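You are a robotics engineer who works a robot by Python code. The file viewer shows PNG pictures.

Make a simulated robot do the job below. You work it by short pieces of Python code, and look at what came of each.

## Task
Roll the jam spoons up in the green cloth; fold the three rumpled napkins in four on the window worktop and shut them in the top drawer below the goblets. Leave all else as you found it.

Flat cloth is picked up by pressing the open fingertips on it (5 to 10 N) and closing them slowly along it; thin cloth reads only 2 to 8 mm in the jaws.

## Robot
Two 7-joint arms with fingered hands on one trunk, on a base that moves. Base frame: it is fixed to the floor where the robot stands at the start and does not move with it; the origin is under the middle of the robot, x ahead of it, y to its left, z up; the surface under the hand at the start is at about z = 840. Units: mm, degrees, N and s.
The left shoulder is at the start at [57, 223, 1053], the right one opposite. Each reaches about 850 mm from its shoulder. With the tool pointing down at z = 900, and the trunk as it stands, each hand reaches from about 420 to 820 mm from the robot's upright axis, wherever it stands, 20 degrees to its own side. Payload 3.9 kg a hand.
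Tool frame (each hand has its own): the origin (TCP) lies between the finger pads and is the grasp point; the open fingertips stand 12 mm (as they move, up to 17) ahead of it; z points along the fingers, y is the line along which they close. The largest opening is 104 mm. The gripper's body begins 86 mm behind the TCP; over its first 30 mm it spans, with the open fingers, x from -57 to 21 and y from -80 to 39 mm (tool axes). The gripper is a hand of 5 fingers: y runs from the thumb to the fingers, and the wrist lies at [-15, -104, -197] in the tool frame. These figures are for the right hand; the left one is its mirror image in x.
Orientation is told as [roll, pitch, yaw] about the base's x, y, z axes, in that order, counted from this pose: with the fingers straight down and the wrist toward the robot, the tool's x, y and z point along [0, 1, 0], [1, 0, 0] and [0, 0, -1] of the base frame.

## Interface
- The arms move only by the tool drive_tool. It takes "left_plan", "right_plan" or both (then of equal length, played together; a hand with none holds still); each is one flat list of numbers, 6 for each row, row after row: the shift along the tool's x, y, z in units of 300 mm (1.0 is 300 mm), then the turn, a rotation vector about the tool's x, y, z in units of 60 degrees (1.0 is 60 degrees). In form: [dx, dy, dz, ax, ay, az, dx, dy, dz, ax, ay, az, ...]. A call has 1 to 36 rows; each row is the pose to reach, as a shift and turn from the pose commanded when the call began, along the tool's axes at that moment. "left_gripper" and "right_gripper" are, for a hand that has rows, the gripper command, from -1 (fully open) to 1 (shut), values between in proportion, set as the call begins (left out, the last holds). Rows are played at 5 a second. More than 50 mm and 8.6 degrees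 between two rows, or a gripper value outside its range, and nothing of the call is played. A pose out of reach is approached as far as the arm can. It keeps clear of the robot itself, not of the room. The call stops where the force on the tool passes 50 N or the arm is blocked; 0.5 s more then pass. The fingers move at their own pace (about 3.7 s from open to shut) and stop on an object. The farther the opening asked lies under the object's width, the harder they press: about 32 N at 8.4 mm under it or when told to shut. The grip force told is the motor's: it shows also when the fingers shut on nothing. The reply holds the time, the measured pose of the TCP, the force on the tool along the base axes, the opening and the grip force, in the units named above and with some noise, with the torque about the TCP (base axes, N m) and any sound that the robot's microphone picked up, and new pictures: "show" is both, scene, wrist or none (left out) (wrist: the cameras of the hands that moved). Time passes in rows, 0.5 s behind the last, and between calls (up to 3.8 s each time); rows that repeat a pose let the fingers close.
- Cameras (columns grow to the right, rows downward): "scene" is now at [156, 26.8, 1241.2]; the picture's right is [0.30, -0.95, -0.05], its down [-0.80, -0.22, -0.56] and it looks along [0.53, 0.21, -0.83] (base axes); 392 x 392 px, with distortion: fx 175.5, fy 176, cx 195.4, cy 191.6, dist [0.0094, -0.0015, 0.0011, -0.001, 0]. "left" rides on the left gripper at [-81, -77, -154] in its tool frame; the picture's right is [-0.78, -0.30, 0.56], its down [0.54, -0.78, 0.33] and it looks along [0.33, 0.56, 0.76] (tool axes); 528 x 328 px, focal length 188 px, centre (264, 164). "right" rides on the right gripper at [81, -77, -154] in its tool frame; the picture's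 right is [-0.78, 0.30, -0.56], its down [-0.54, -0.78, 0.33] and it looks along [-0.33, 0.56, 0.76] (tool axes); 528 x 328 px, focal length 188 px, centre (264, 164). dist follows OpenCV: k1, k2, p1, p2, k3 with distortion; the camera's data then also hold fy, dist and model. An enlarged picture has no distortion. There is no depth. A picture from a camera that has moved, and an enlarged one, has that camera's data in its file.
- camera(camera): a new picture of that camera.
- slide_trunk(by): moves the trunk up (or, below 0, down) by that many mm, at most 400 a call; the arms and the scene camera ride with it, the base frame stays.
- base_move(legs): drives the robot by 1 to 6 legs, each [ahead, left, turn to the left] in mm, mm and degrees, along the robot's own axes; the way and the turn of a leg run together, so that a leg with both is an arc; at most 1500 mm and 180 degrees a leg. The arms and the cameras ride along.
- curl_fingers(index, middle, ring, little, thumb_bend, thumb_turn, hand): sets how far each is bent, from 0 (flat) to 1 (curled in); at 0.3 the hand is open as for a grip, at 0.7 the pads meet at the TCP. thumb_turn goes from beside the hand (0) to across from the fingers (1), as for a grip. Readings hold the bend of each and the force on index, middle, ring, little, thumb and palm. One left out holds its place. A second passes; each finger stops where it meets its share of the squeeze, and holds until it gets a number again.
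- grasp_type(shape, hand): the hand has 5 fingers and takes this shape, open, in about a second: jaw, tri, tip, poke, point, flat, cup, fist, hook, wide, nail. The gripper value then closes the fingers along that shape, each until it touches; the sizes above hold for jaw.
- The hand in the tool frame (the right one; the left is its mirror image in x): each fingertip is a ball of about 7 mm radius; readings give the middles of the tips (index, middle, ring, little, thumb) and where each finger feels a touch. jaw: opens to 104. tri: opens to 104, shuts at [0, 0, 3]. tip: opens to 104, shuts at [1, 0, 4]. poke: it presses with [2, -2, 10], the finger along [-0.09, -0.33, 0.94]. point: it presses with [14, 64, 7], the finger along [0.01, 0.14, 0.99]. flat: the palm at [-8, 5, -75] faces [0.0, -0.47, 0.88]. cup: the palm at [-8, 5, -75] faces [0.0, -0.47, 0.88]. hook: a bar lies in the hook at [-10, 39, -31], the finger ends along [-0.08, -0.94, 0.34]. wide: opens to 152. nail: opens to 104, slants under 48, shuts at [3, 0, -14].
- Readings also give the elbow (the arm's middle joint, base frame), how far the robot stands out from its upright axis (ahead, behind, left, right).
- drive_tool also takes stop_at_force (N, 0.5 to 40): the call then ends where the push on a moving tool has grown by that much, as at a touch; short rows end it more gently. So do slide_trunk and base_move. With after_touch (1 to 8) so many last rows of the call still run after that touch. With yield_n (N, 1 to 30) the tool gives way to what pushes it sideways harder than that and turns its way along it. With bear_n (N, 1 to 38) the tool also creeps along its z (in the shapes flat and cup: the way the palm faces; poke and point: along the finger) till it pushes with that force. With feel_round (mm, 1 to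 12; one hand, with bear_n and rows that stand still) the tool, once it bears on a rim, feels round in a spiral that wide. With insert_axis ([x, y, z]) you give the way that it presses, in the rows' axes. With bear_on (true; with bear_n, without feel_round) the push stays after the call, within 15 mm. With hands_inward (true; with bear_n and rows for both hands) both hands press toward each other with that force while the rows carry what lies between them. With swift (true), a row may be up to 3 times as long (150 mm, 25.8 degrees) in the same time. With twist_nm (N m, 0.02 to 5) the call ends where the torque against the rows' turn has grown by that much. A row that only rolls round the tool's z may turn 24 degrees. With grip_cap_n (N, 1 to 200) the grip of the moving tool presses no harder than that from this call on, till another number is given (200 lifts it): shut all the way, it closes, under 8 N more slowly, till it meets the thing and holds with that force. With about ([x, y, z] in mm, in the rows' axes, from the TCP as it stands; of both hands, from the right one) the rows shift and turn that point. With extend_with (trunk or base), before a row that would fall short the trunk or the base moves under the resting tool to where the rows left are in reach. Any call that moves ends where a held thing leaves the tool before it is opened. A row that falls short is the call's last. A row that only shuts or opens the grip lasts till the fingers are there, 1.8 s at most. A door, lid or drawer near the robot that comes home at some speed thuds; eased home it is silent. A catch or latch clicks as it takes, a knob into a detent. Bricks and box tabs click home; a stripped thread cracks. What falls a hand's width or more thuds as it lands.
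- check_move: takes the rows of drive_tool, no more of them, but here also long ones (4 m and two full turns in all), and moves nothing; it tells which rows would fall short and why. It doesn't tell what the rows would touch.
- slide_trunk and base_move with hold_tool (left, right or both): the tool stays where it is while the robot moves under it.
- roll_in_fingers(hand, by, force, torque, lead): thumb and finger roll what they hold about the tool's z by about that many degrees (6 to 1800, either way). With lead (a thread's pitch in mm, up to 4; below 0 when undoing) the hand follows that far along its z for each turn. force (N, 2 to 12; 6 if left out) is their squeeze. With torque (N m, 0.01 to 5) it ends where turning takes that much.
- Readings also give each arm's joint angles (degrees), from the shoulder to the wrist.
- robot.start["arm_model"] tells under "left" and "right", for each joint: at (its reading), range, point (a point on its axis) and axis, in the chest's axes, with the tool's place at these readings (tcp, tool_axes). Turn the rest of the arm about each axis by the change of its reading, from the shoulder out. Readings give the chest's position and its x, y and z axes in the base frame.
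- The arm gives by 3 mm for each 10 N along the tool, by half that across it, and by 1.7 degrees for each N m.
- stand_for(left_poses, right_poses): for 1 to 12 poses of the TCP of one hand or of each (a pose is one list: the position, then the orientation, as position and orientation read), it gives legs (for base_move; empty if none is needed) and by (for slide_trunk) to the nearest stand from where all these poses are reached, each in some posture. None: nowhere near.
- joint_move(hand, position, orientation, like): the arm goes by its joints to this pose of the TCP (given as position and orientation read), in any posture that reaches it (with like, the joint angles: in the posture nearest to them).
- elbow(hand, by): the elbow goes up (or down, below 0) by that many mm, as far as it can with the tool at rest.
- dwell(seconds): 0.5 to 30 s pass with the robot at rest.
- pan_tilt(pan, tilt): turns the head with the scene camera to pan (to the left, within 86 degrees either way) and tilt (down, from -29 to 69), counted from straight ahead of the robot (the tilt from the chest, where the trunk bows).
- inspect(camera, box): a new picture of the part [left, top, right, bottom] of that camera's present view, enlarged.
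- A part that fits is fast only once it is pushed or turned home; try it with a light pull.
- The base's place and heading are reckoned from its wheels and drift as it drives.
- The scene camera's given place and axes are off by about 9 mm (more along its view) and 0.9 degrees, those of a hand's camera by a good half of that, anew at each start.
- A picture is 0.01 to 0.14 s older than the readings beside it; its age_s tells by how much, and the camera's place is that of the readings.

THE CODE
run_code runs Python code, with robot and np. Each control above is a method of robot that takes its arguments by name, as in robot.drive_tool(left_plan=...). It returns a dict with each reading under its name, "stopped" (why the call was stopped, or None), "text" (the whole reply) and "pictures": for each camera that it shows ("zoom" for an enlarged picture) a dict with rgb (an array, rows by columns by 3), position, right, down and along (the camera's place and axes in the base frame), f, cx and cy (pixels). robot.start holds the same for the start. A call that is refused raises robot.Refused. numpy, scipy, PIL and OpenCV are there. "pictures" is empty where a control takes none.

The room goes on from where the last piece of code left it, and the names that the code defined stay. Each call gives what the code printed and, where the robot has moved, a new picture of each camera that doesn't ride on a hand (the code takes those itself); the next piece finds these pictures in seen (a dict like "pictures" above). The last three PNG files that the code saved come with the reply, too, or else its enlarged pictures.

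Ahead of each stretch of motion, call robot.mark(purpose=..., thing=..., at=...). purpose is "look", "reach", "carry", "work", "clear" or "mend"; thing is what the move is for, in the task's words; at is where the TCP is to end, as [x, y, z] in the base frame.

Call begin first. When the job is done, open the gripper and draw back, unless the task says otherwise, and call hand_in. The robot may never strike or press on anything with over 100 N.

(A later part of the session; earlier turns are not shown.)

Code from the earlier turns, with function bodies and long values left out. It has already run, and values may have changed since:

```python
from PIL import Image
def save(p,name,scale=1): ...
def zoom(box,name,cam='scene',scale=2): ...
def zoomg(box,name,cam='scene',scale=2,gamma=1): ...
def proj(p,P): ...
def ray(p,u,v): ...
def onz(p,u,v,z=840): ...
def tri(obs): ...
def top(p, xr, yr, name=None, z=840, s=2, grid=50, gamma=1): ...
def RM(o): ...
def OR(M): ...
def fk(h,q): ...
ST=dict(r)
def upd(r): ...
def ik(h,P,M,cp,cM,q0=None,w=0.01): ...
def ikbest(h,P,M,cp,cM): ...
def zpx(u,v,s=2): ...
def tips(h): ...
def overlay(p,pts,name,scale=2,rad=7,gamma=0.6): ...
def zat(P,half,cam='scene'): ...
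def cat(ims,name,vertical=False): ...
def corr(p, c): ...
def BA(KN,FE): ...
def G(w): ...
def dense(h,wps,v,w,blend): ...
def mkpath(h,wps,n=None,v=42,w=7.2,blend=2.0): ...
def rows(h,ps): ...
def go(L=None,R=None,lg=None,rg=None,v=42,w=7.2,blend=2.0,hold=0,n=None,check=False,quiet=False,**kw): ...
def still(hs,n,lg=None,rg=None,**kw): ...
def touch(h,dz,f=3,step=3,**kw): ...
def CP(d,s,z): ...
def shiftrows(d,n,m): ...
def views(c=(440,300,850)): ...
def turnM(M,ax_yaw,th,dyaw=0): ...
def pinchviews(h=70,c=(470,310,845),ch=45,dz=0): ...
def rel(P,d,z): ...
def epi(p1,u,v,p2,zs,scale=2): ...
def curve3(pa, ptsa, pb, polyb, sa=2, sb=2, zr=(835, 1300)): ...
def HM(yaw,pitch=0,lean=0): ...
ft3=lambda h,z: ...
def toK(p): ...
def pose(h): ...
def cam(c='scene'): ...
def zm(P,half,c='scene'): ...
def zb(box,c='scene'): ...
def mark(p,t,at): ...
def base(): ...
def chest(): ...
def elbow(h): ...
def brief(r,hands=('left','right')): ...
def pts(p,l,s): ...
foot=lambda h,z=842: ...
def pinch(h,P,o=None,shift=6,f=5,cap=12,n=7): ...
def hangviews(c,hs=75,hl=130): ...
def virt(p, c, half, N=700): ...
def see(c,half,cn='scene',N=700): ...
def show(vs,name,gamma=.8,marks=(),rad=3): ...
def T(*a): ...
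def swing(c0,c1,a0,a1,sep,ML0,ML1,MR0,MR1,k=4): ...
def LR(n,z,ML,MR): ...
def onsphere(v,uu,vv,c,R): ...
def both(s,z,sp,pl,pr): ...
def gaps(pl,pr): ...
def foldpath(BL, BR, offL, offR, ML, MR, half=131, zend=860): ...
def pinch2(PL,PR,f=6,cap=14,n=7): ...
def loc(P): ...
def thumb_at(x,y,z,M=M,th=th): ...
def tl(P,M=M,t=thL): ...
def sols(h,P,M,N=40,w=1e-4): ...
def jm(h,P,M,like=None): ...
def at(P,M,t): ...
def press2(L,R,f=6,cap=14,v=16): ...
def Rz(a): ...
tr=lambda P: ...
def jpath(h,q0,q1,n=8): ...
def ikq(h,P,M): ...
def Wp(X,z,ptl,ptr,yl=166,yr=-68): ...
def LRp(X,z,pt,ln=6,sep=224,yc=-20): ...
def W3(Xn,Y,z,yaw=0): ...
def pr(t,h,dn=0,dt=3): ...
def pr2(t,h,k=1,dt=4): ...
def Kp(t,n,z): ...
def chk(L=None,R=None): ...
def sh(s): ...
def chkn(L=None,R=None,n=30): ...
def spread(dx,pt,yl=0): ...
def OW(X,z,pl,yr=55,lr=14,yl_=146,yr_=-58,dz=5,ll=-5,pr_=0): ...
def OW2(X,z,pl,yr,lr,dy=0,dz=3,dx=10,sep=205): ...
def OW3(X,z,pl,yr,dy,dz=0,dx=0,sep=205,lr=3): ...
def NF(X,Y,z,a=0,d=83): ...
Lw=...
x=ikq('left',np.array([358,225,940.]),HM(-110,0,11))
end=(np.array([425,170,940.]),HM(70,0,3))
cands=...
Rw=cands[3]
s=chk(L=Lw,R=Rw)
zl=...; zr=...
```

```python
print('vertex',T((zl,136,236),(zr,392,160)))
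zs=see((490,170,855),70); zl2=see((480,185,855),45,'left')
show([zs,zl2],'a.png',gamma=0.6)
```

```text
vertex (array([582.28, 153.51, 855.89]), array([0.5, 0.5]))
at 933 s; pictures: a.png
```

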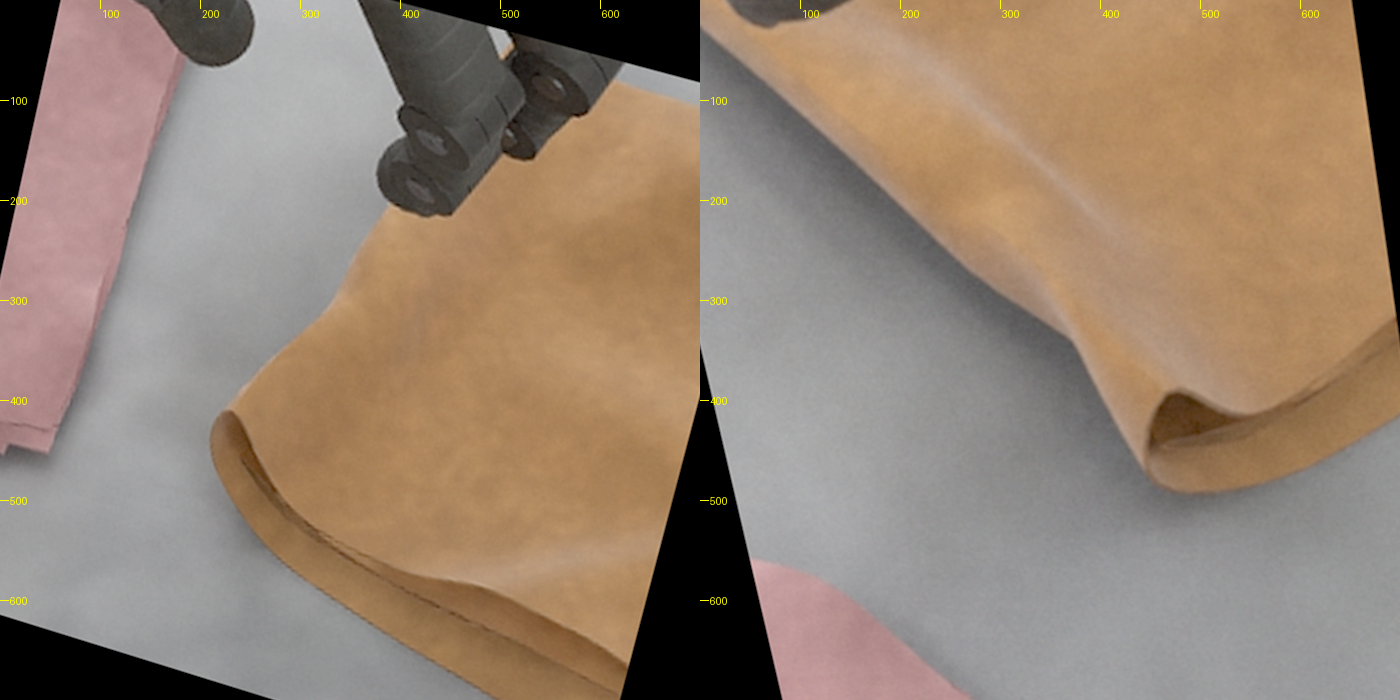

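```python
Nn=T((zs,230,409),(zl2,475,388)); print(Nn, T((zs,243,460),(zl2,455,445)))
def spine_pair(N,V,inw=12,sn=31,d=82,side=1,pl=-3,pr_=4,z=856.5):
    N=np.array(N[:2],float);V=np.array(V[:2],float); t=(V-N)/np.linalg.norm(V-N); a=np.degrees(np.arctan2(t[1],t[0])); u=np.array([-t[1],t[0]])*side
    A=N+t*sn-u*inw; B=A+t*d
    return (np.array([A[0],A[1],z+1]),HM(a-90,pl,11)),(np.array([B[0],B[1],z]),HM(a+90,pr_,3)),a,np.linalg.norm(V-N)
Lp,Rp,a,ln_=spine_pair(Nn[0],[582.3,153.5]); print(Lp[0],Rp[0],a,ln_)
up=np.array([0,0,24.])
s=chk(L=[(Lp[0]+up,Lp[1]),Lp],R=[(Rp[0]+up,Rp[1]),Rp]); print(s)
if 'every row' in s:
    r=go(L=[(Lp[0]+up,Lp[1]),Lp],R=[(Rp[0]+up,Rp[1]),Rp],lg=G(29),rg=G(29),v=16,quiet=True)
    r=robot.drive_tool(left_plan=[0.]*18,right_plan=[0.]*18,bear_n=4); brief(r)
    zl=see((500,170,852),60,'left'); zr=see((555,150,852),70,'right')
    show([zl,zr],'a.png',gamma=0.6)
```

```text
(array([461.  , 188.01, 868.55]), array([0.7, 0.7])) (array([463.5 , 186.38, 848.23]), array([0.6, 0.6]))
[487.53 167.98 857.5 ] [566.4  145.55 856.5 ] -15.879646383103836 126.11382625332915
4 rows; every row is in reach
t 935.5 stopped: None
  left [488.22 167.58 854.6 ] [  10.9   -3.  -106.2] F [-0.81 -1.4   2.7 ] w 29.2 gf 0.1 gap 45.6 elbow [ 235.  433. 1022.]
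  right [566.59 145.9  853.3 ] [ 3.   4.1 74. ] F [ 1.18 -0.88  2.9 ] w 28.6 gf 0.1 gap 43.7 elbow [ 301.  -94. 1090.]
  >> left_touch: [-, -, -, -, [-4.7, -26.0, 11.9]]
  >> right_touch: [[3.7, 23.0, 12.2], [-12.5, 19.0, 11.6], -, -, -]
at 936 s; pictures: scene, a.png
```

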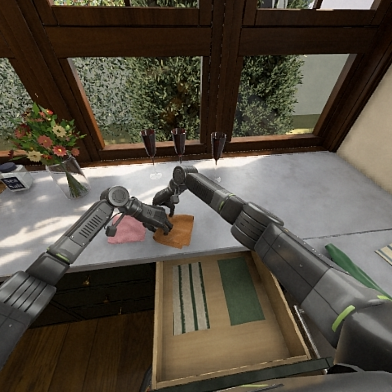

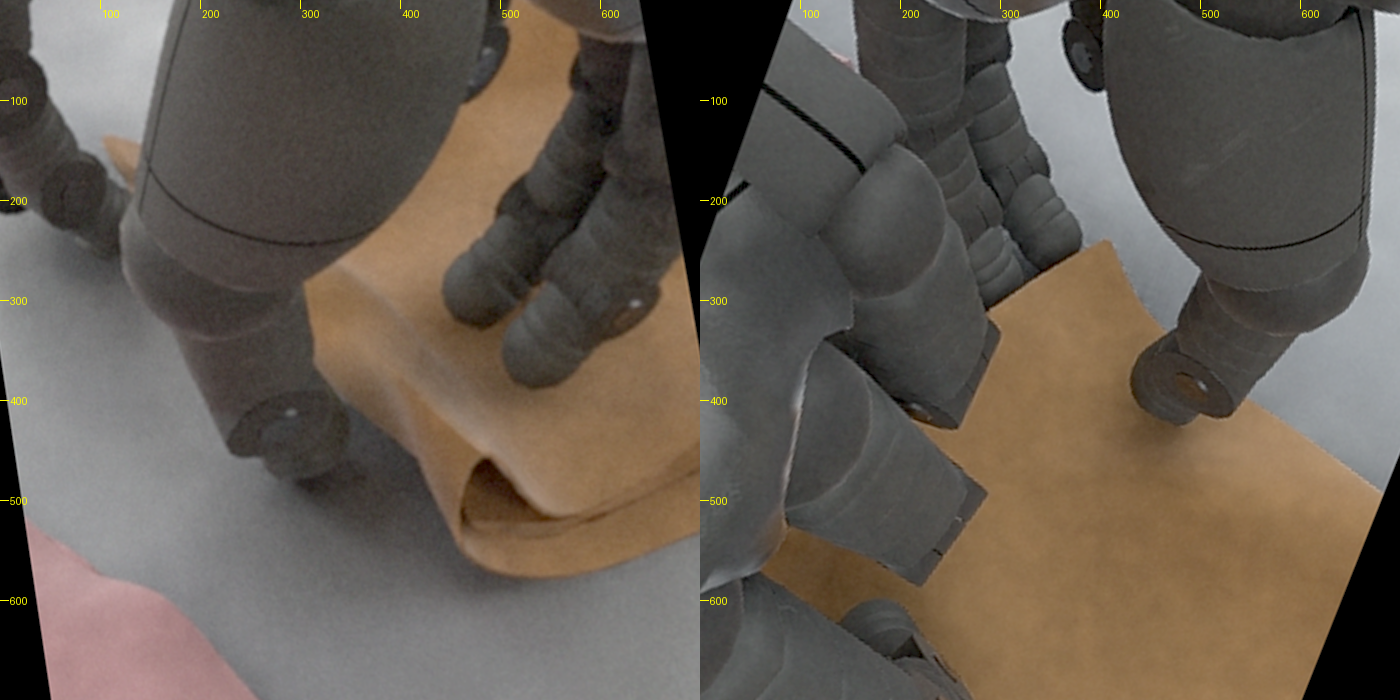

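```python
PL,ML=pose('left'); PR,MR=pose('right')
r=go(L=[(PL+[0,0,-0.3],HM(a-90,1,11))],R=[(PR+[0,0,-0.3],HM(a+90,0,3))],n=3,bear_n=5)
print(np.round(tips('left'),1)[[0,1,4]],np.round(tips('right'),1)[[0,1,4]])
r=robot.drive_tool(left_plan=[0.]*42,right_plan=[0.]*42,left_gripper=1,right_gripper=1,bear_n=5,grip_cap_n=14); brief(r)
zl=see((480,170,855),50,'left'); zr=see((555,150,852),70,'right'); zs=see((480,165,855),60)
show([zl,zs],'a.png',gamma=0.6); show([zr],'b.png',gamma=0.6)
```

```text
t 936.5 stopped: None
  left [488.03 166.29 855.4 ] [  11.1    0.3 -105.6] F [-0.91 -2.09  7.6 ] w 29.4 gf 0.1 gap 44.5 elbow [ 238.  433. 1024.]
  right [566.58 145.8  852.9 ] [ 3.   0.1 74. ] F [ 0.04 -1.12  5.1 ] w 30.0 gf 0.2 gap 46.0 elbow [ 297. -106. 1079.]
  >> right_touch: [-, [-12.8, 21.3, 12.5], -, -, -]
[[474.9 148.4 849.4]
 [491.3 142.1 852.6]
 [495.1 187.9 852.3]] [[563.4 170.  849.8]
 [581.7 165.6 848.1]
 [559.4 124.1 849.7]]
t 939.9 stopped: None
  left [489.02 167.56 856.2 ] [  11.1    0.9 -105.6] F [-0.18 -1.19  4.8 ] w 0.0 gf 14.1 gap 15.6 elbow [ 238.  433. 1025.]
  right [566.65 147.   853.9 ] [ 3.  0. 74.] F [0.67 0.41 4.4 ] w 0.0 gf 13.9 gap 15.1 elbow [ 296. -107. 1078.]
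at 940 s; pictures: scene, a.png, b.png
```

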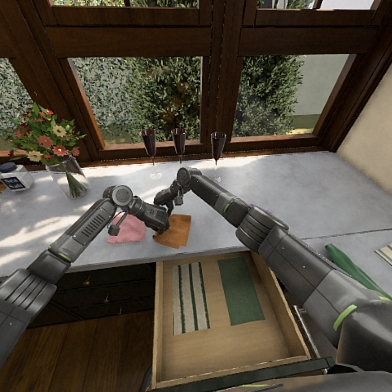

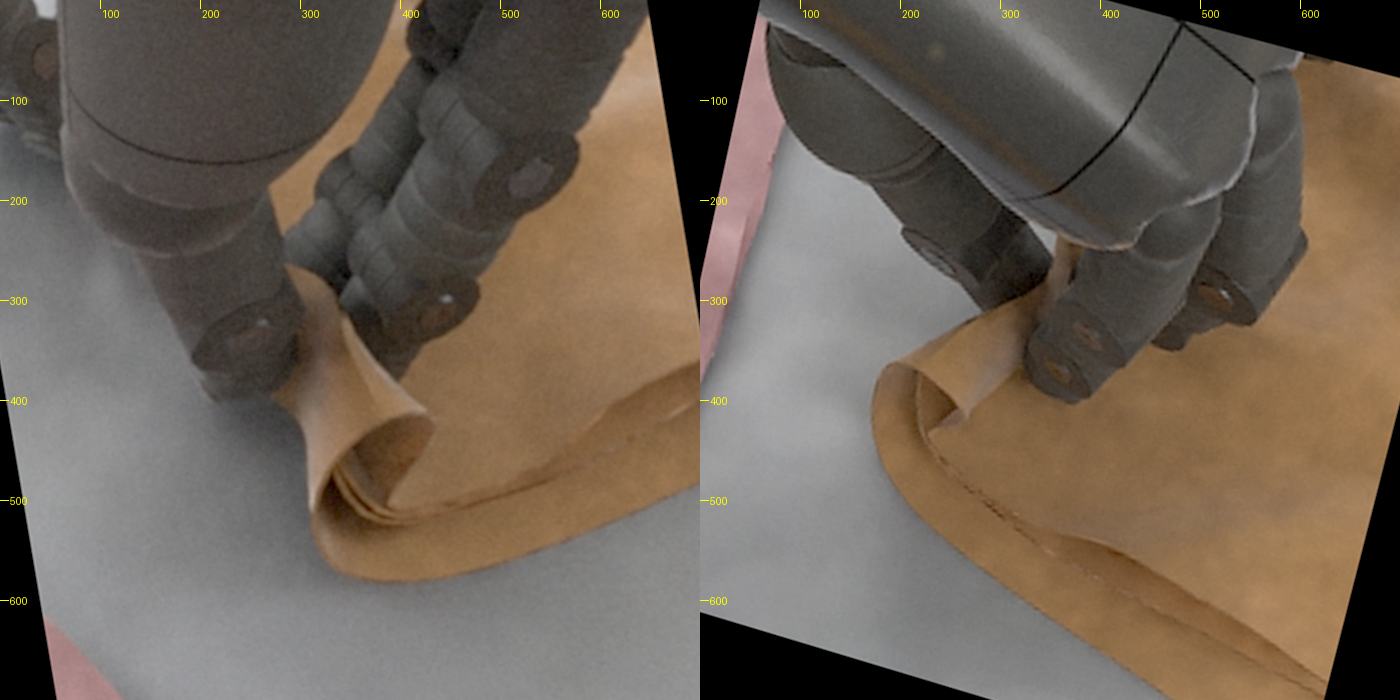

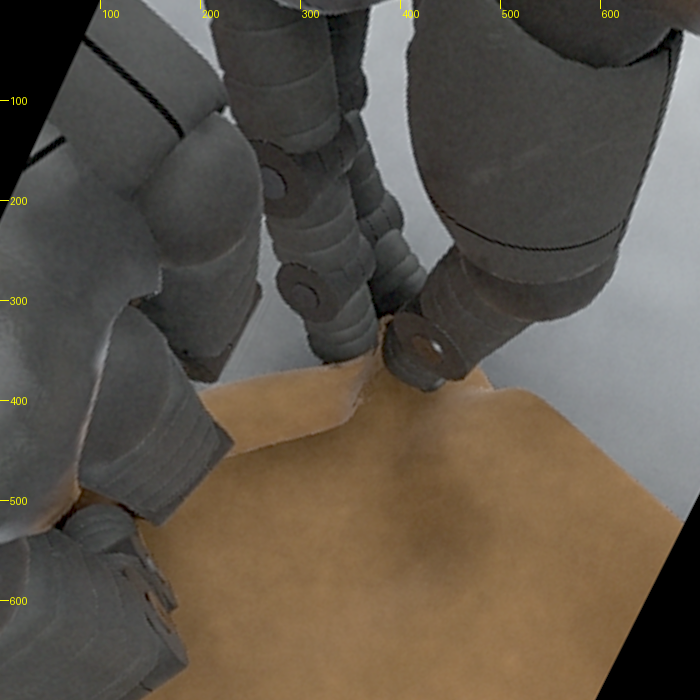

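```python
PL,ML=pose('left'); PR,MR=pose('right')
u=np.array([np.sin(np.radians(16)),np.cos(np.radians(16)),0])
mark('carry','orange napkin',[225,110,615])
r=go(L=[(PL+[0,0,20]-u*3,None),(PL+[0,0,72]-u*22,None)],R=[(PR+[0,0,20]-u*3,None),(PR+[0,0,72]-u*22,None)],v=18)
zl=see((470,140,890),75,'left'); zs=see((470,130,885),85)
show([zl,zs],'a.png',gamma=0.6)
```

```text
t 942.5 stopped: None
  left [482.11 146.04 925.3 ] [  10.9    0.9 -105.6] F [-0.18 -1.89  0.3 ] w 0.0 gf 13.8 gap 16.4 elbow [ 254.  429. 1046.]
  right [560.85 124.1  922.8 ] [ 3.1  0.1 74. ] F [-0.11 -0.08  0.2 ] w 0.0 gf 14.1 gap 15.1 elbow [ 302. -148. 1091.]
at 942 s; pictures: scene, a.png
```

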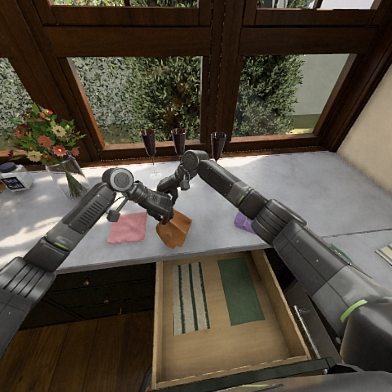

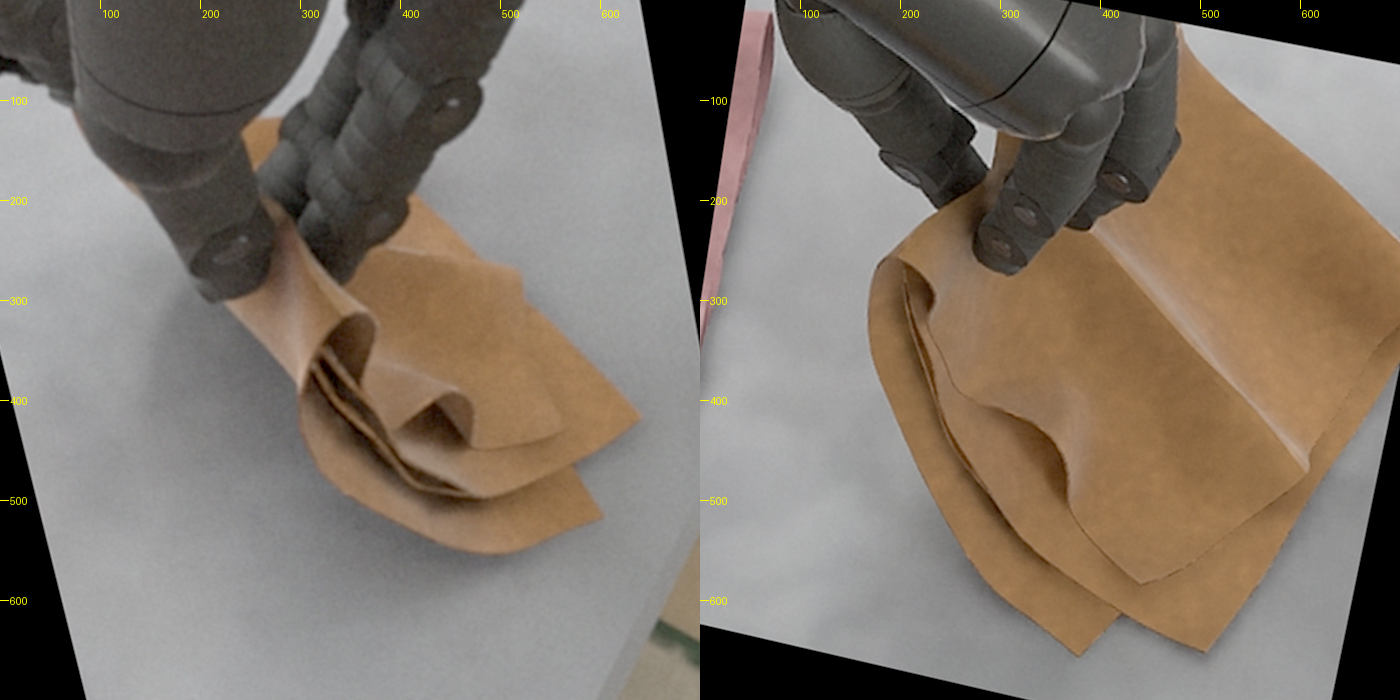

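```python
def NF2(X,Y,z,a=0,d=82.5,pl=1,pr_=0,ll=11,lr=3):
    u=np.array([np.cos(np.radians(a)),np.sin(np.radians(a)),0])
    return (np.array([X,Y,z+2.]),HM(a-90,pl,ll)),(np.array([X,Y,z*1.])+u*d,HM(a+90,pr_,lr))
W=[NF2(468,105,975,-12),NF2(440,60,992,-5),NF2(390,20,992,0)]
Lw=[w[0] for w in W]; Rw=[w[1] for w in W]
s=chk(L=Lw,R=Rw); print(s)
if 'every row' in s:
    r=go(L=Lw,R=Rw,v=25)
    zl=see((410,20,920),100,'left'); zr=see((425,20,920),100,'right')
    show([zl,zr],'a.png',gamma=0.6)
    # emulate placing from a base shifted by (-115,-50)
    dx,dy=115,50
    P=[NF2(230+dx,-60+dy,960),NF2(225+dx,-130+dy,800),NF2(225+dx,-135+dy,725),NF2(225+dx,-20+dy,700),NF2(225+dx,110+dy,618)]
    print(chkn(L=[w[0] for w in P],R=[w[1] for w in P]))
```

```text
7 rows; every row is in reach
t 945.6 stopped: None
  left [390.17  20.42 993.8 ] [ 10.9   1.3 -89.9] F [ 0.15 -1.74  0.2 ] w 0.0 gf 13.5 gap 16.4 elbow [ 272.  368. 1045.]
  right [472.44  18.99 991.3 ] [ 2.6 -0.3 90. ] F [-0.1   0.01  0.2 ] w 0.0 gf 13.9 gap 15.1 elbow [ 269. -261. 1089.]
30 rows; every row is in reach
at 946 s; pictures: scene, a.png
```

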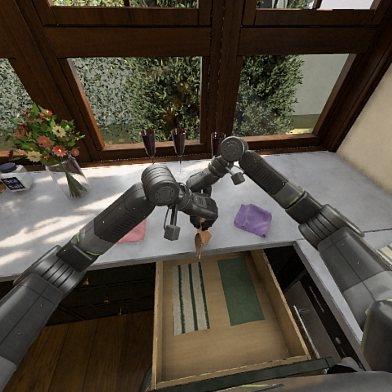

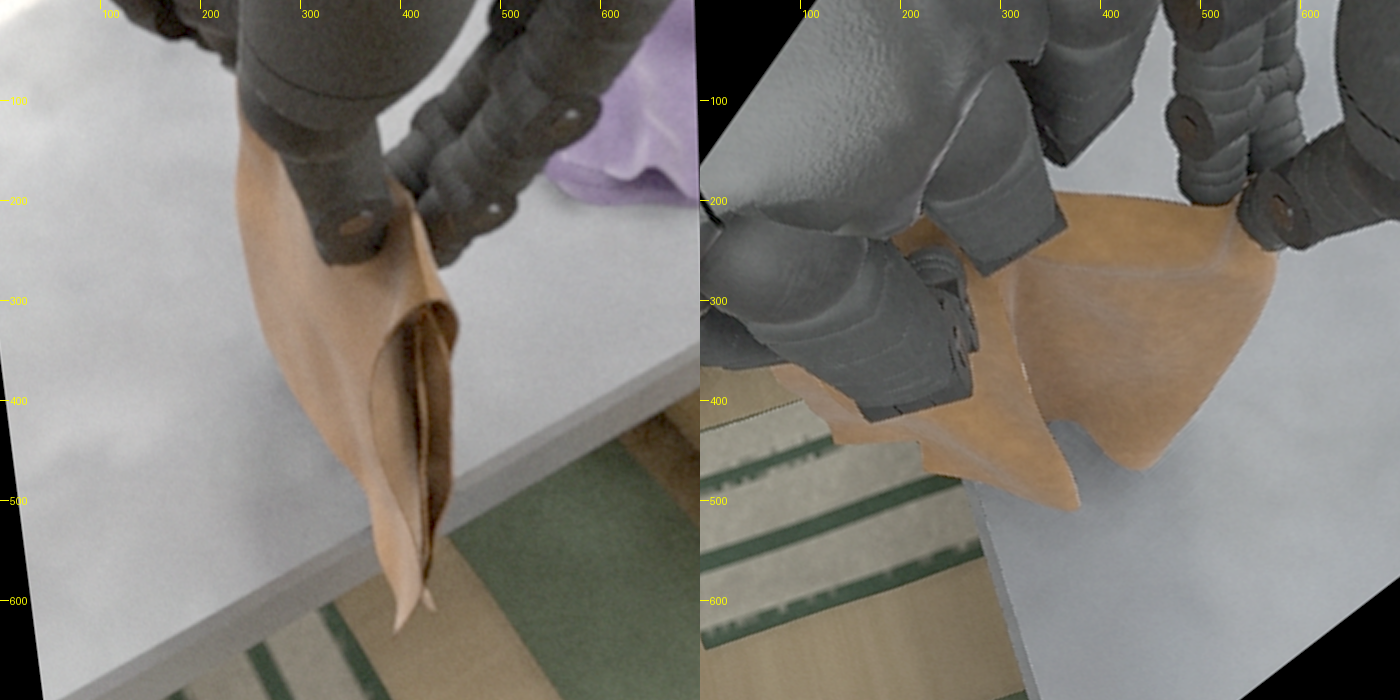

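```python
r=robot.base_move(legs=[[-122,-50,-0.5]]); brief(r); print(base())
zs=see((270,-40,640),330)
top(zs,(50,480),(-330,250),'b.png',z=599,s=1.8,grid=50,gamma=0.5)
def DP(X,Y,z,a=-6,tw=-9,d=82.5,pl=0,pr_=0):
    u=np.array([np.cos(np.radians(a)),np.sin(np.radians(a)),0])
    return (np.array([X,Y,z+2.]),HM(a+tw-90,pl,10)),(np.array([X,Y,z*1.])+u*d,HM(a+tw+90,pr_,2))
W=[DP(228,-85,965,-4,-5),DP(220,-125,860),DP(220,-135,740),DP(222,-125,722),DP(227,-65,712)]
W2=[DP(231,-15,698),DP(236,48,662),DP(239,88,631),DP(240,100,620)]
print(chk(L=[w[0] for w in W+W2],R=[w[1] for w in W+W2]))
print('worktop edge',onz(zs,350,10,840))
show([zs],'a.png',gamma=0.5,marks=[np.array([390,y,840.]) for y in(-200,-100,0,100)]+[np.array([75,y,796.]) for y in(-200,-100,0,100)]+[np.array([x,y,718.]) for y in(-262,182) for x in(120,250,380)],rad=4)
```

```text
t 948.4 stopped: None
  left [266.5  -29.85 993.4 ] [ 11.2   1.2 -90.2] F [-0.55 -1.64  0.7 ] w 0.0 gf 14.0 gap 16.4 elbow [ 148.  319. 1045.]
  right [348.31 -31.01 991.1 ] [ 2.9 -0.1 89.9] F [0.  0.  0.1] w 0.0 gf 13.7 gap 15.1 elbow [ 143. -310. 1089.]
[-136.12   50.22   -0.1 ]
16 rows; every row is in reach
worktop edge [488.05 -90.35 840.  ]
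at 949 s; pictures: scene, b.png, a.png
```

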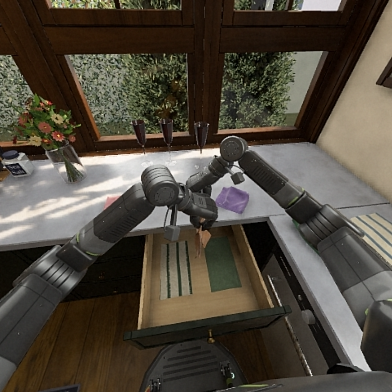

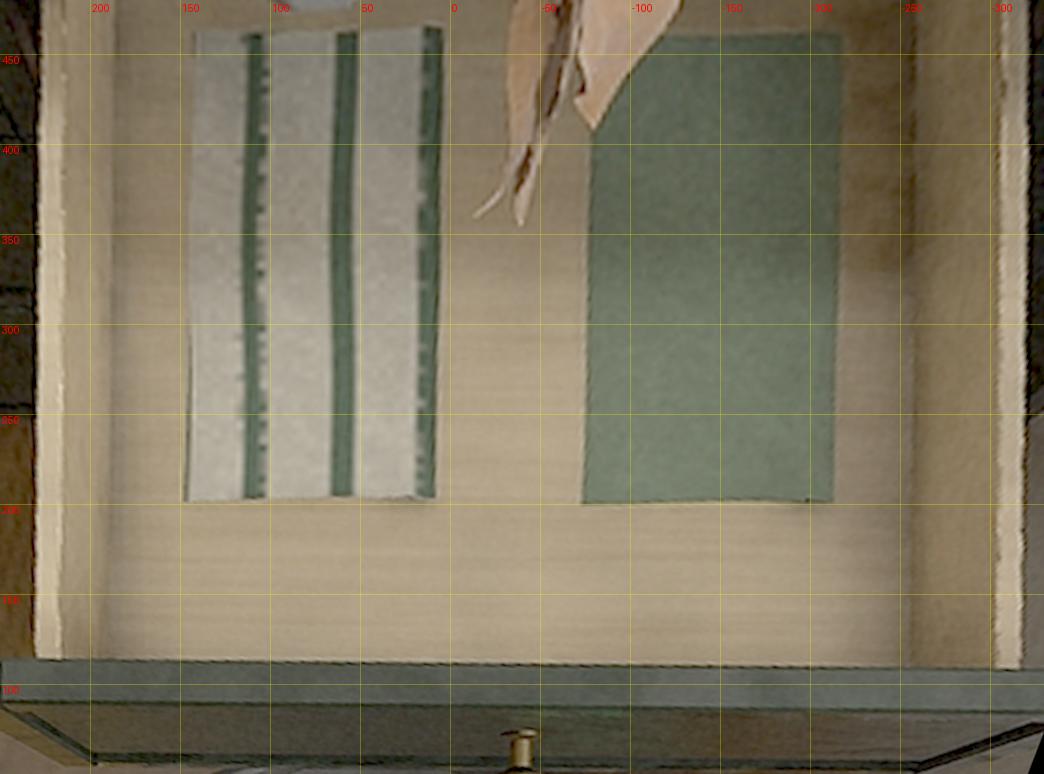

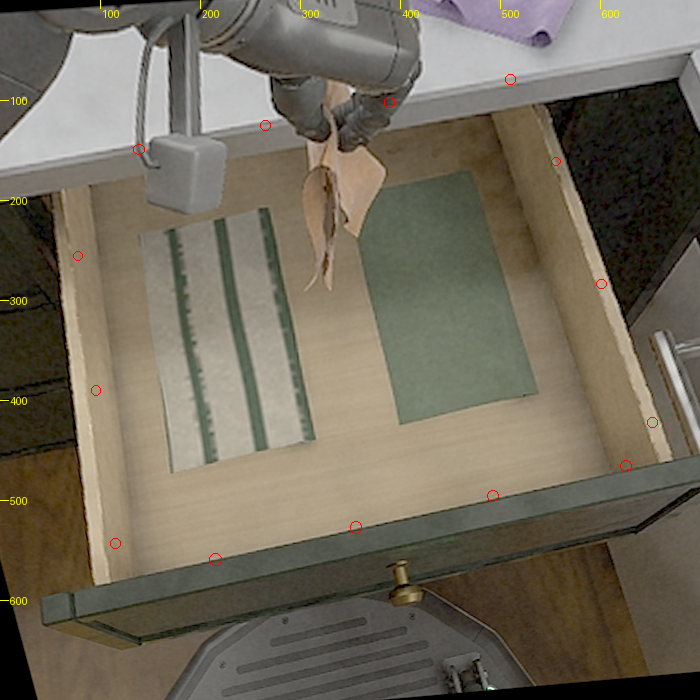

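```python
import inspect as _i
print(pose('left'),pose('right'),base(),chest())
print(W,W2)
```

```text
(array([266.5 , -29.85, 993.4 ]), array([[ 0.98, -0.  ,  0.19],
       [-0.01, -1.  ,  0.02],
       [ 0.19, -0.02, -0.98]])) (array([348.31, -31.01, 991.1 ]), array([[-1.  ,  0.  , -0.05],
       [ 0.  ,  1.  ,  0.  ],
       [ 0.05,  0.  , -1.  ]])) [-136.12   50.22   -0.1 ] (array([-160.88,   49.63, 1222.8 ]), array([[ 1.  , -0.  ,  0.01],
       [ 0.  ,  1.  , -0.  ],
       [-0.01,  0.  ,  1.  ]]))
[((array([228., -85., 967.]), array([[ 0.97, -0.16,  0.17],
       [-0.15, -0.99, -0.03],
       [ 0.17,  0.  , -0.98]])), (array([310.3 , -90.75, 965.  ]), array([[-0.99,  0.16, -0.03],
       [ 0.16,  0.99,  0.01],
       [ 0.03,  0.  , -1.  ]]))), ((array([ 220., -125.,  862.]), array([[ 0.95, -0.26,  0.17],
       [-0.25, -0.97, -0.04],
       [ 0.17,  0.  , -0.98]])), (array([ 302.05, -133.62,  860.  ]), array([[-0.97,  0.26, -0.03],
       [ 0.26,  0.97,  0.01],
       [ 0.03,  0.  , -1.  ]]))), ((array([ 220., -135.,  742.]), array([[ 0.95, -0.26,  0.17],
       [-0.25, -0.97, -0.04],
       [ 0.17,  0.  , -0.98]])), (array([ 302.05, -143.62,  740.  ]), array([[-0.97,  0.26, -0.03],
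       [ 0.26,  0.97,  0.01],
       [ 0.03,  0.  , -1.  ]]))), ((array([ 222., -125.,  724.]), array([[ 0.95, -0.26,  0.17],
       [-0.25, -0.97, -0.04],
       [ 0.17,  0.  , -0.98]])), (array([ 304.05, -133.62,  722.  ]), array([[-0.97,  0.26, -0.03],
       [ 0.26,  0.97,  0.01],
       [ 0.03,  0.  , -1.  ]]))), ((array([227., -65., 714.]), array([[ 0.95, -0.26,  0.17],
       [-0.25, -0.97, -0.04],
       [ 0.17,  0.  , -0.98]])), (array([309.05, -73.62, 712.  ]), array([[-0.97,  0.26, -0.03],
       [ 0.26,  0.97,  0.01],
       [ 0.03,  0.  , -1.  ]])))] [((array([231., -15., 700.]), array([[ 0.95, -0.26,  0.17],
       [-0.25, -0.97, -0.04],
       [ 0.17,  0.  , -0.98]])), (array([313.05, -23.62, 698.  ]), array([[-0.97,  0.26, -0.03],
       [ 0.26,  0.97,  0.01],
       [ 0.03,  0.  , -1.  ]]))), ((array([236.,  48., 664.]), array([[ 0.95, -0.26,  0.17],
       [-0.25, -0.97, -0.04],
       [ 0.17,  0.  , -0.98]])), (array([318.05,  39.38, 662.  ]), array([[-0.97,  0.26, -0.03],
       [ 0.26,  0.97,  0.01],
       [ 0.03,  0.  , -1.  ]]))), ((array([239.,  88., 633.]), array([[ 0.95, -0.26,  0.17],
       [-0.25, -0.97, -0.04],
       [ 0.17,  0.  , -0.98]])), (array([321.05,  79.38, 631.  ]), array([[-0.97,  0.26, -0.03],
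       [ 0.26,  0.97,  0.01],
       [ 0.03,  0.  , -1.  ]]))), ((array([240., 100., 622.]), array([[ 0.95, -0.26,  0.17],
       [-0.25, -0.97, -0.04],
       [ 0.17,  0.  , -0.98]])), (array([322.05,  91.38, 620.  ]), array([[-0.97,  0.26, -0.03],
       [ 0.26,  0.97,  0.01],
       [ 0.03,  0.  , -1.  ]])))]
at 949 s; pictures: none, as the robot has not moved
```

```python
v1=see((300,-30,880),230); v2=see((260,-36,600),330)
show([v1,v2],'a.png')
pl=cam('left'); pr=cam('right')
cat([Image.fromarray(pl['rgb']),Image.fromarray(pr['rgb'])],'b.png')
print(sh(chk([w[0] for w in W],[w[1] for w in W])))
```

```text
OK
at 950 s; pictures: scene, a.png, b.png
```

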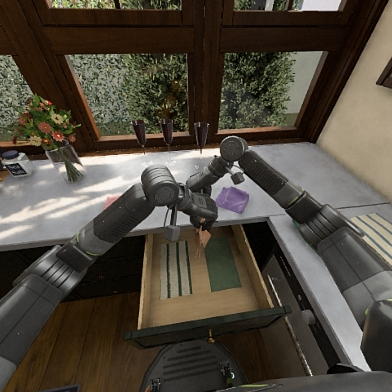

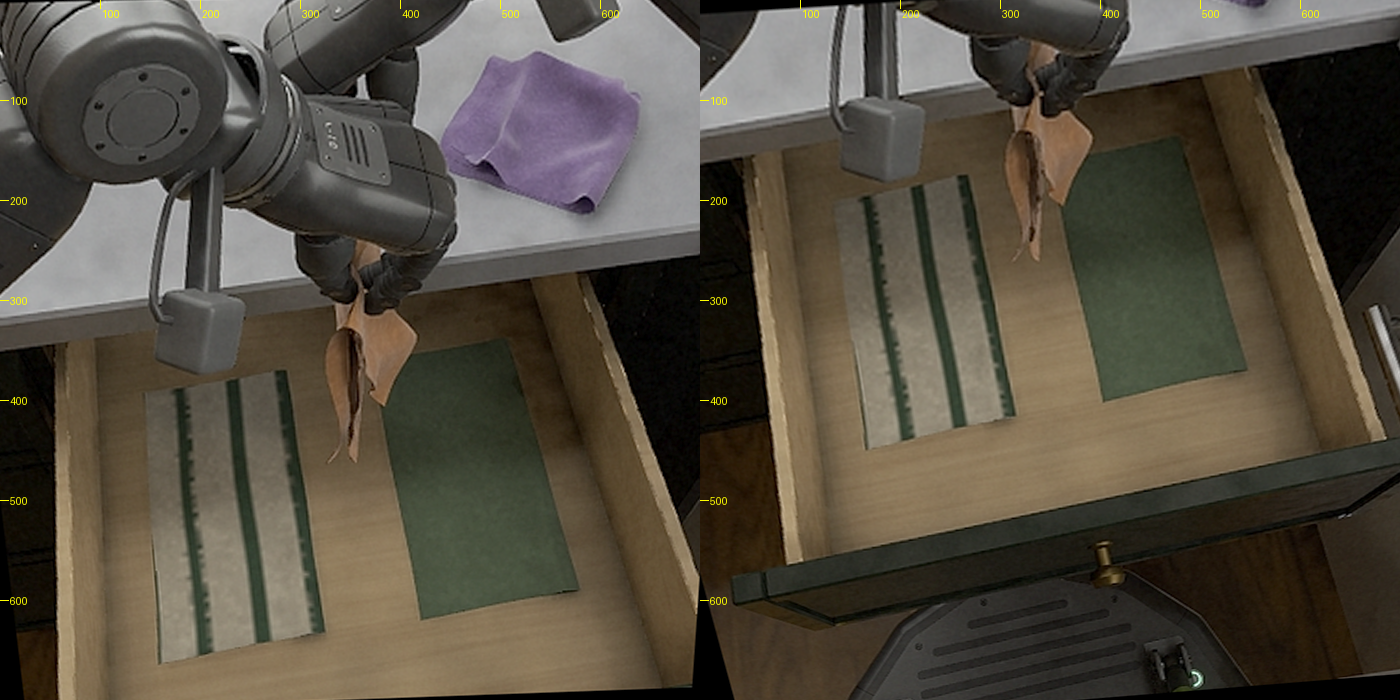

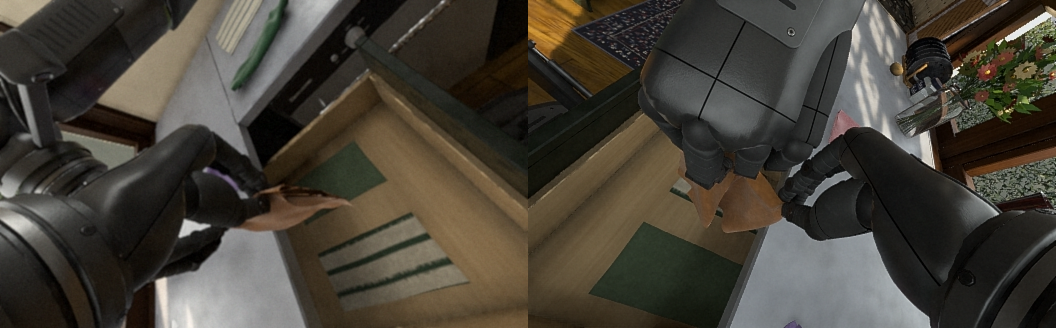

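```python
mark('carry','orange napkin into the top drawer',W2[-1][0][0])
r=go(L=[w[0] for w in W],R=[w[1] for w in W],v=20)
v1=see((265,-90,650),150); v2=see((265,-90,650),150,'left')
v3=see((265,-90,650),150,'right')
show([v1,v2],'a.png'); show([v3],'b.png')
```

```text
t 954.3 stopped: None
  left [226.68 -65.42 714.6 ] [  10.1    0.1 -104.8] F [-0.45 -1.65  0.6 ] w 0.0 gf 14.0 gap 16.4 elbow [ 90. 301. 976.]
  right [308.79 -73.4  712.5 ] [ 1.8 -0.3 75. ] F [ 0.22 -0.54  0.  ] w 0.0 gf 14.2 gap 15.1 elbow [  42. -321.  981.]
at 954 s; pictures: scene, a.png, b.png
```

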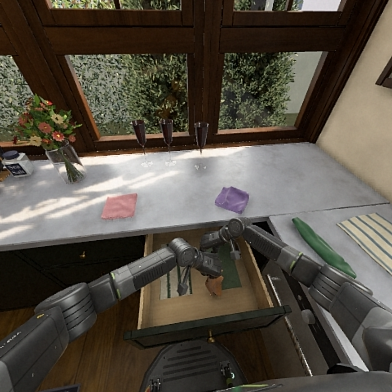

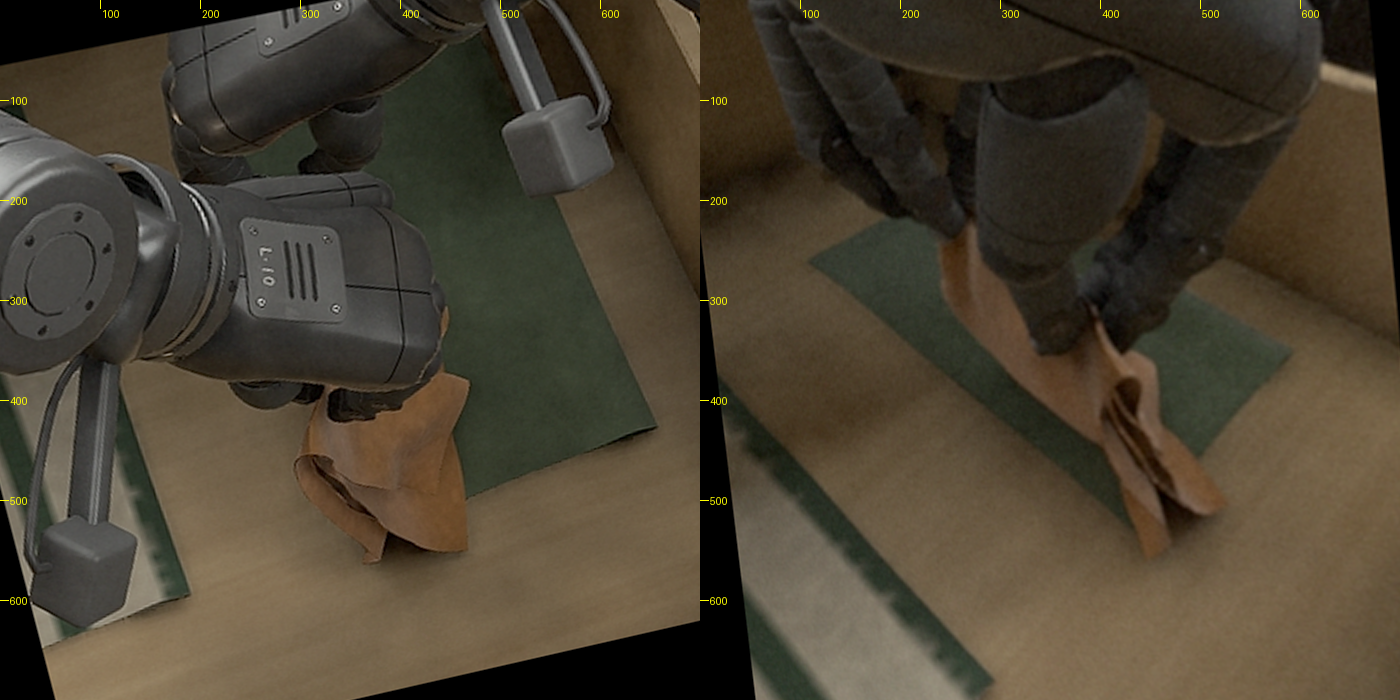

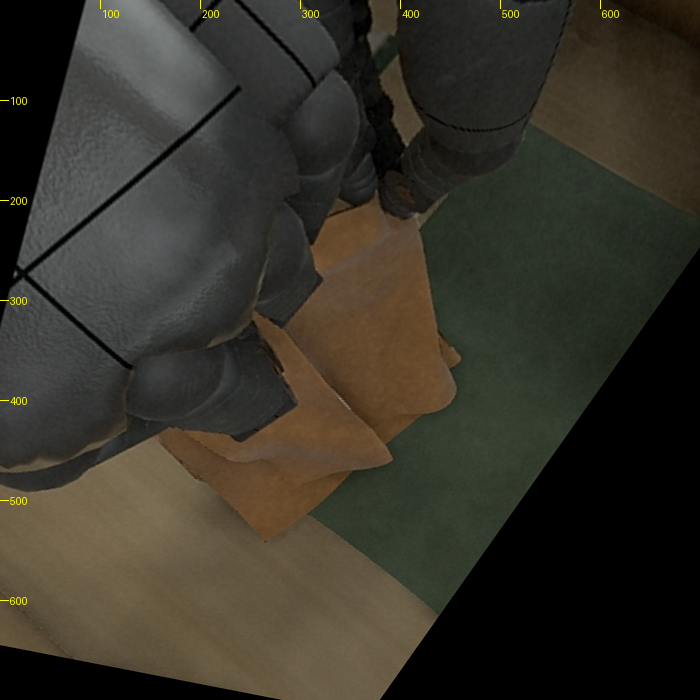

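```python
print(T((v1,366,563),(v2,447,558)))
print(T((v1,467,550),(v2,526,510)))
print(T((v1,467,550),(v3,266,541)))
w1=see((190,-80,620),70); w2=see((190,-80,620),70,'left')
show([w1,w2],'a.png',gamma=.65)
```

```text
(array([189.24, -68.48, 593.52]), array([0.6, 0.6]))
(array([ 178.1 , -112.04,  591.63]), array([1.8, 1.8]))
(array([ 176.39, -108.01,  608.27]), array([2.1, 2.1]))
at 954 s; pictures: a.png
```

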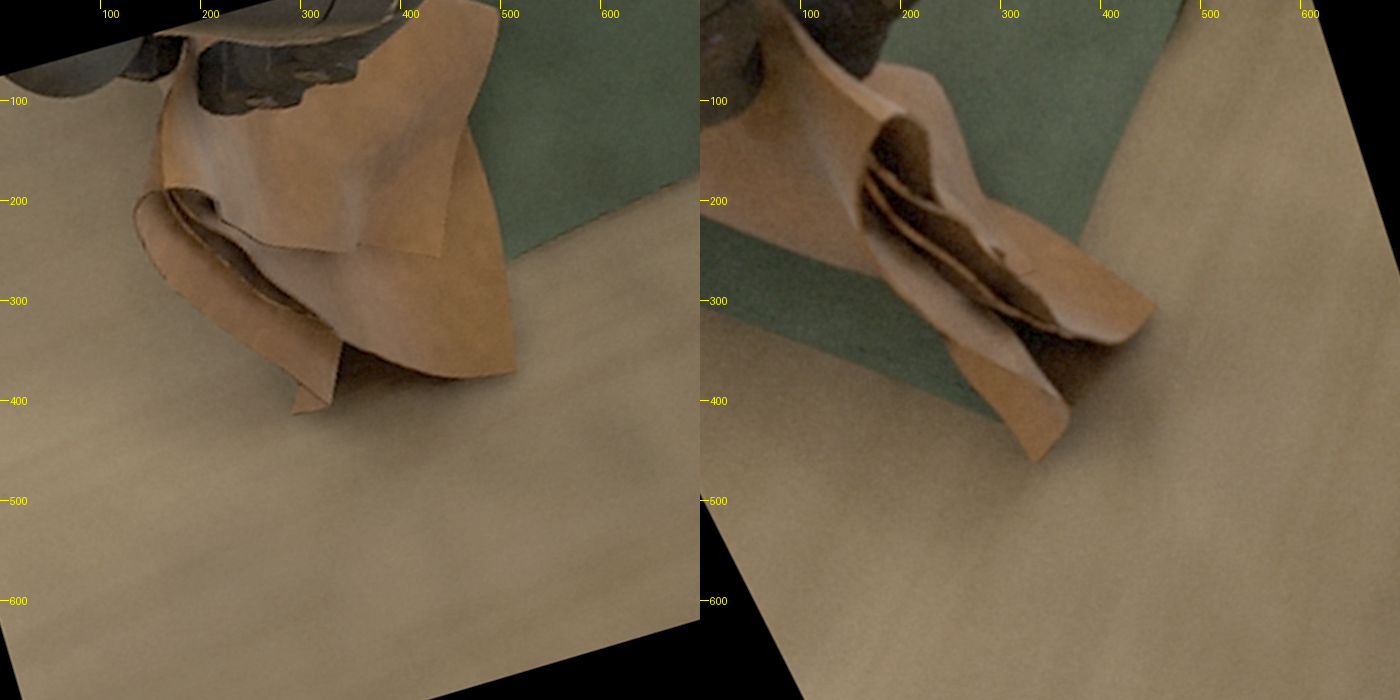

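```python
w=[DP(231,-20,708)]
s=sh(chk([x[0] for x in w],[x[1] for x in w])); print(s)
if s=='OK':
    r=go(L=[x[0] for x in w],R=[x[1] for x in w],v=16)
    w1=see((200,-50,620),90); w2=see((200,-50,620),90,'left')
    show([w1,w2],'a.png',gamma=.65)
    v3=see((265,-60,640),150,'right'); v2=see((265,-60,640),150,'left'); show([v2,v3],'b.png',gamma=.65)
```

```text
OK
t 955.8 stopped: None
  left [231.28 -19.19 709.8 ] [  10.     0.1 -105.2] F [-0.74 -1.61  0.6 ] w 0.0 gf 14.4 gap 16.4 elbow [ 84. 337. 977.]
  right [313.17 -28.66 707.4 ] [ 1.9  0.2 75. ] F [ 0.06 -0.31  0.2 ] w 0.0 gf 13.7 gap 15.1 elbow [  58. -293.  977.]
at 956 s; pictures: scene, a.png, b.png
```

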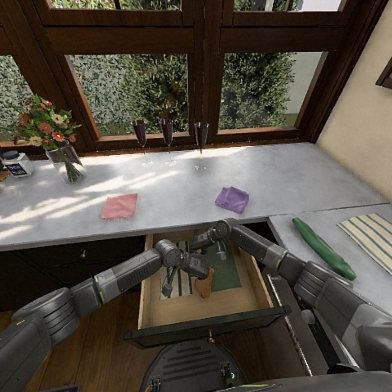

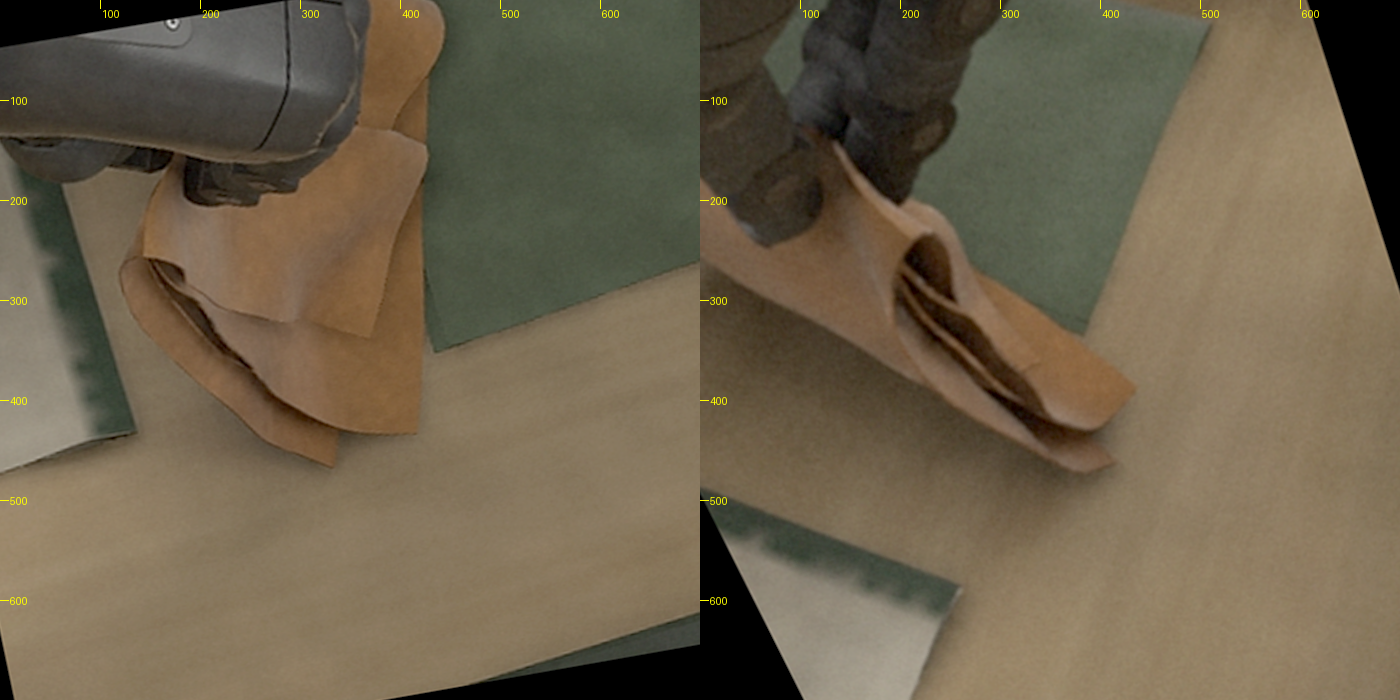

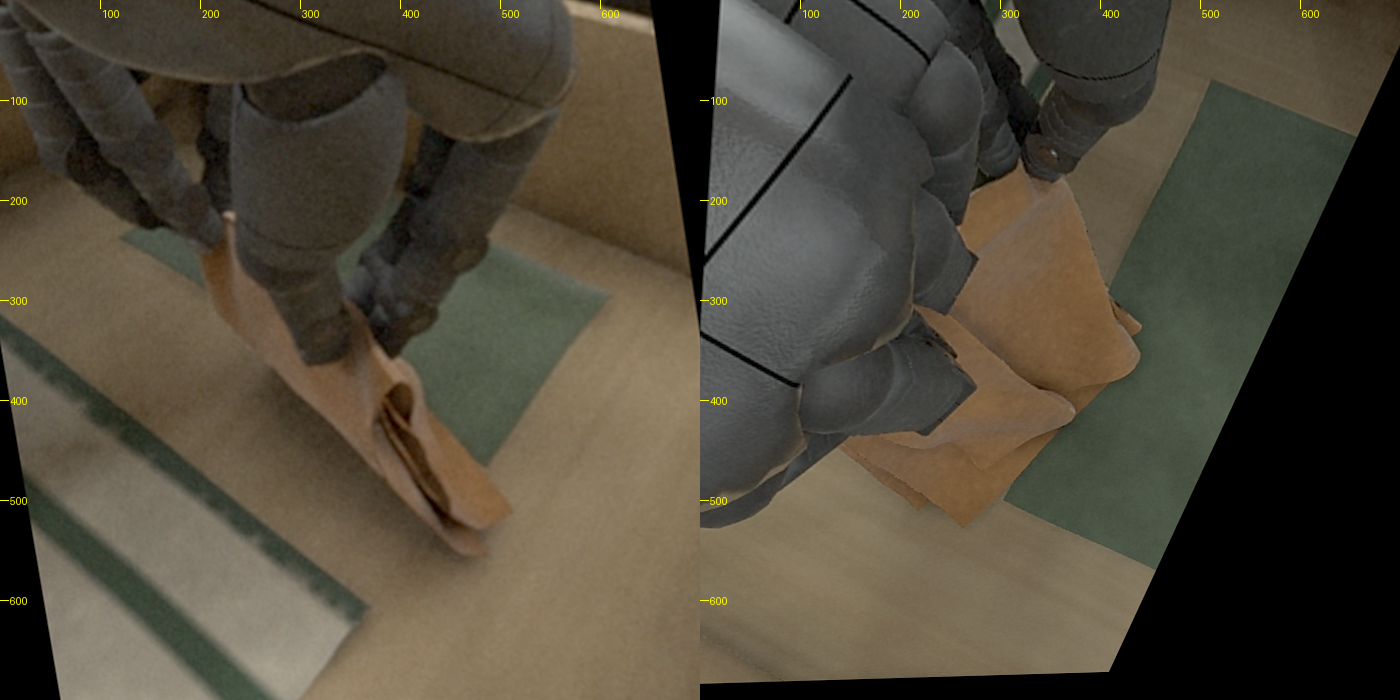

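```python
w=[DP(233,12,692),DP(236,52,662),DP(239,88,631),DP(240,100,620)]
s=sh(chk([x[0] for x in w],[x[1] for x in w])); print(s)
if s=='OK':
    r=go(L=[x[0] for x in w],R=[x[1] for x in w],v=16)
    w1=see((260,30,610),140); w2=see((260,30,610),140,'left'); v3=see((260,30,610),140,'right')
    show([w1,w2],'a.png',gamma=.65); show([v3],'b.png',gamma=.65)
    print(tips('left'),tips('right'))
```

```text
OK
t 959.4 stopped: None
  left [240.03  99.6  621.6 ] [  10.1   -0.4 -105.2] F [-0.48 -1.85  0.7 ] w 0.0 gf 14.0 gap 16.4 elbow [ 47. 380. 964.]
  right [321.9   90.65 620.  ] [ 2.1  0.3 75. ] F [ 0.07 -0.21  0.5 ] w 0.0 gf 14.4 gap 15.1 elbow [  88. -141.  974.]
[[232.09  98.51 616.25]
 [247.47  93.4  617.2 ]
 [253.33 100.23 691.28]
 [265.28  99.72 697.6 ]
 [245.21 108.12 617.96]] [[312.11  94.39 616.77]
 [328.53  91.02 614.65]
 [346.9   79.94 683.08]
 [358.31  75.36 688.34]
 [319.1   81.03 617.06]]
at 959 s; pictures: scene, a.png, b.png
```

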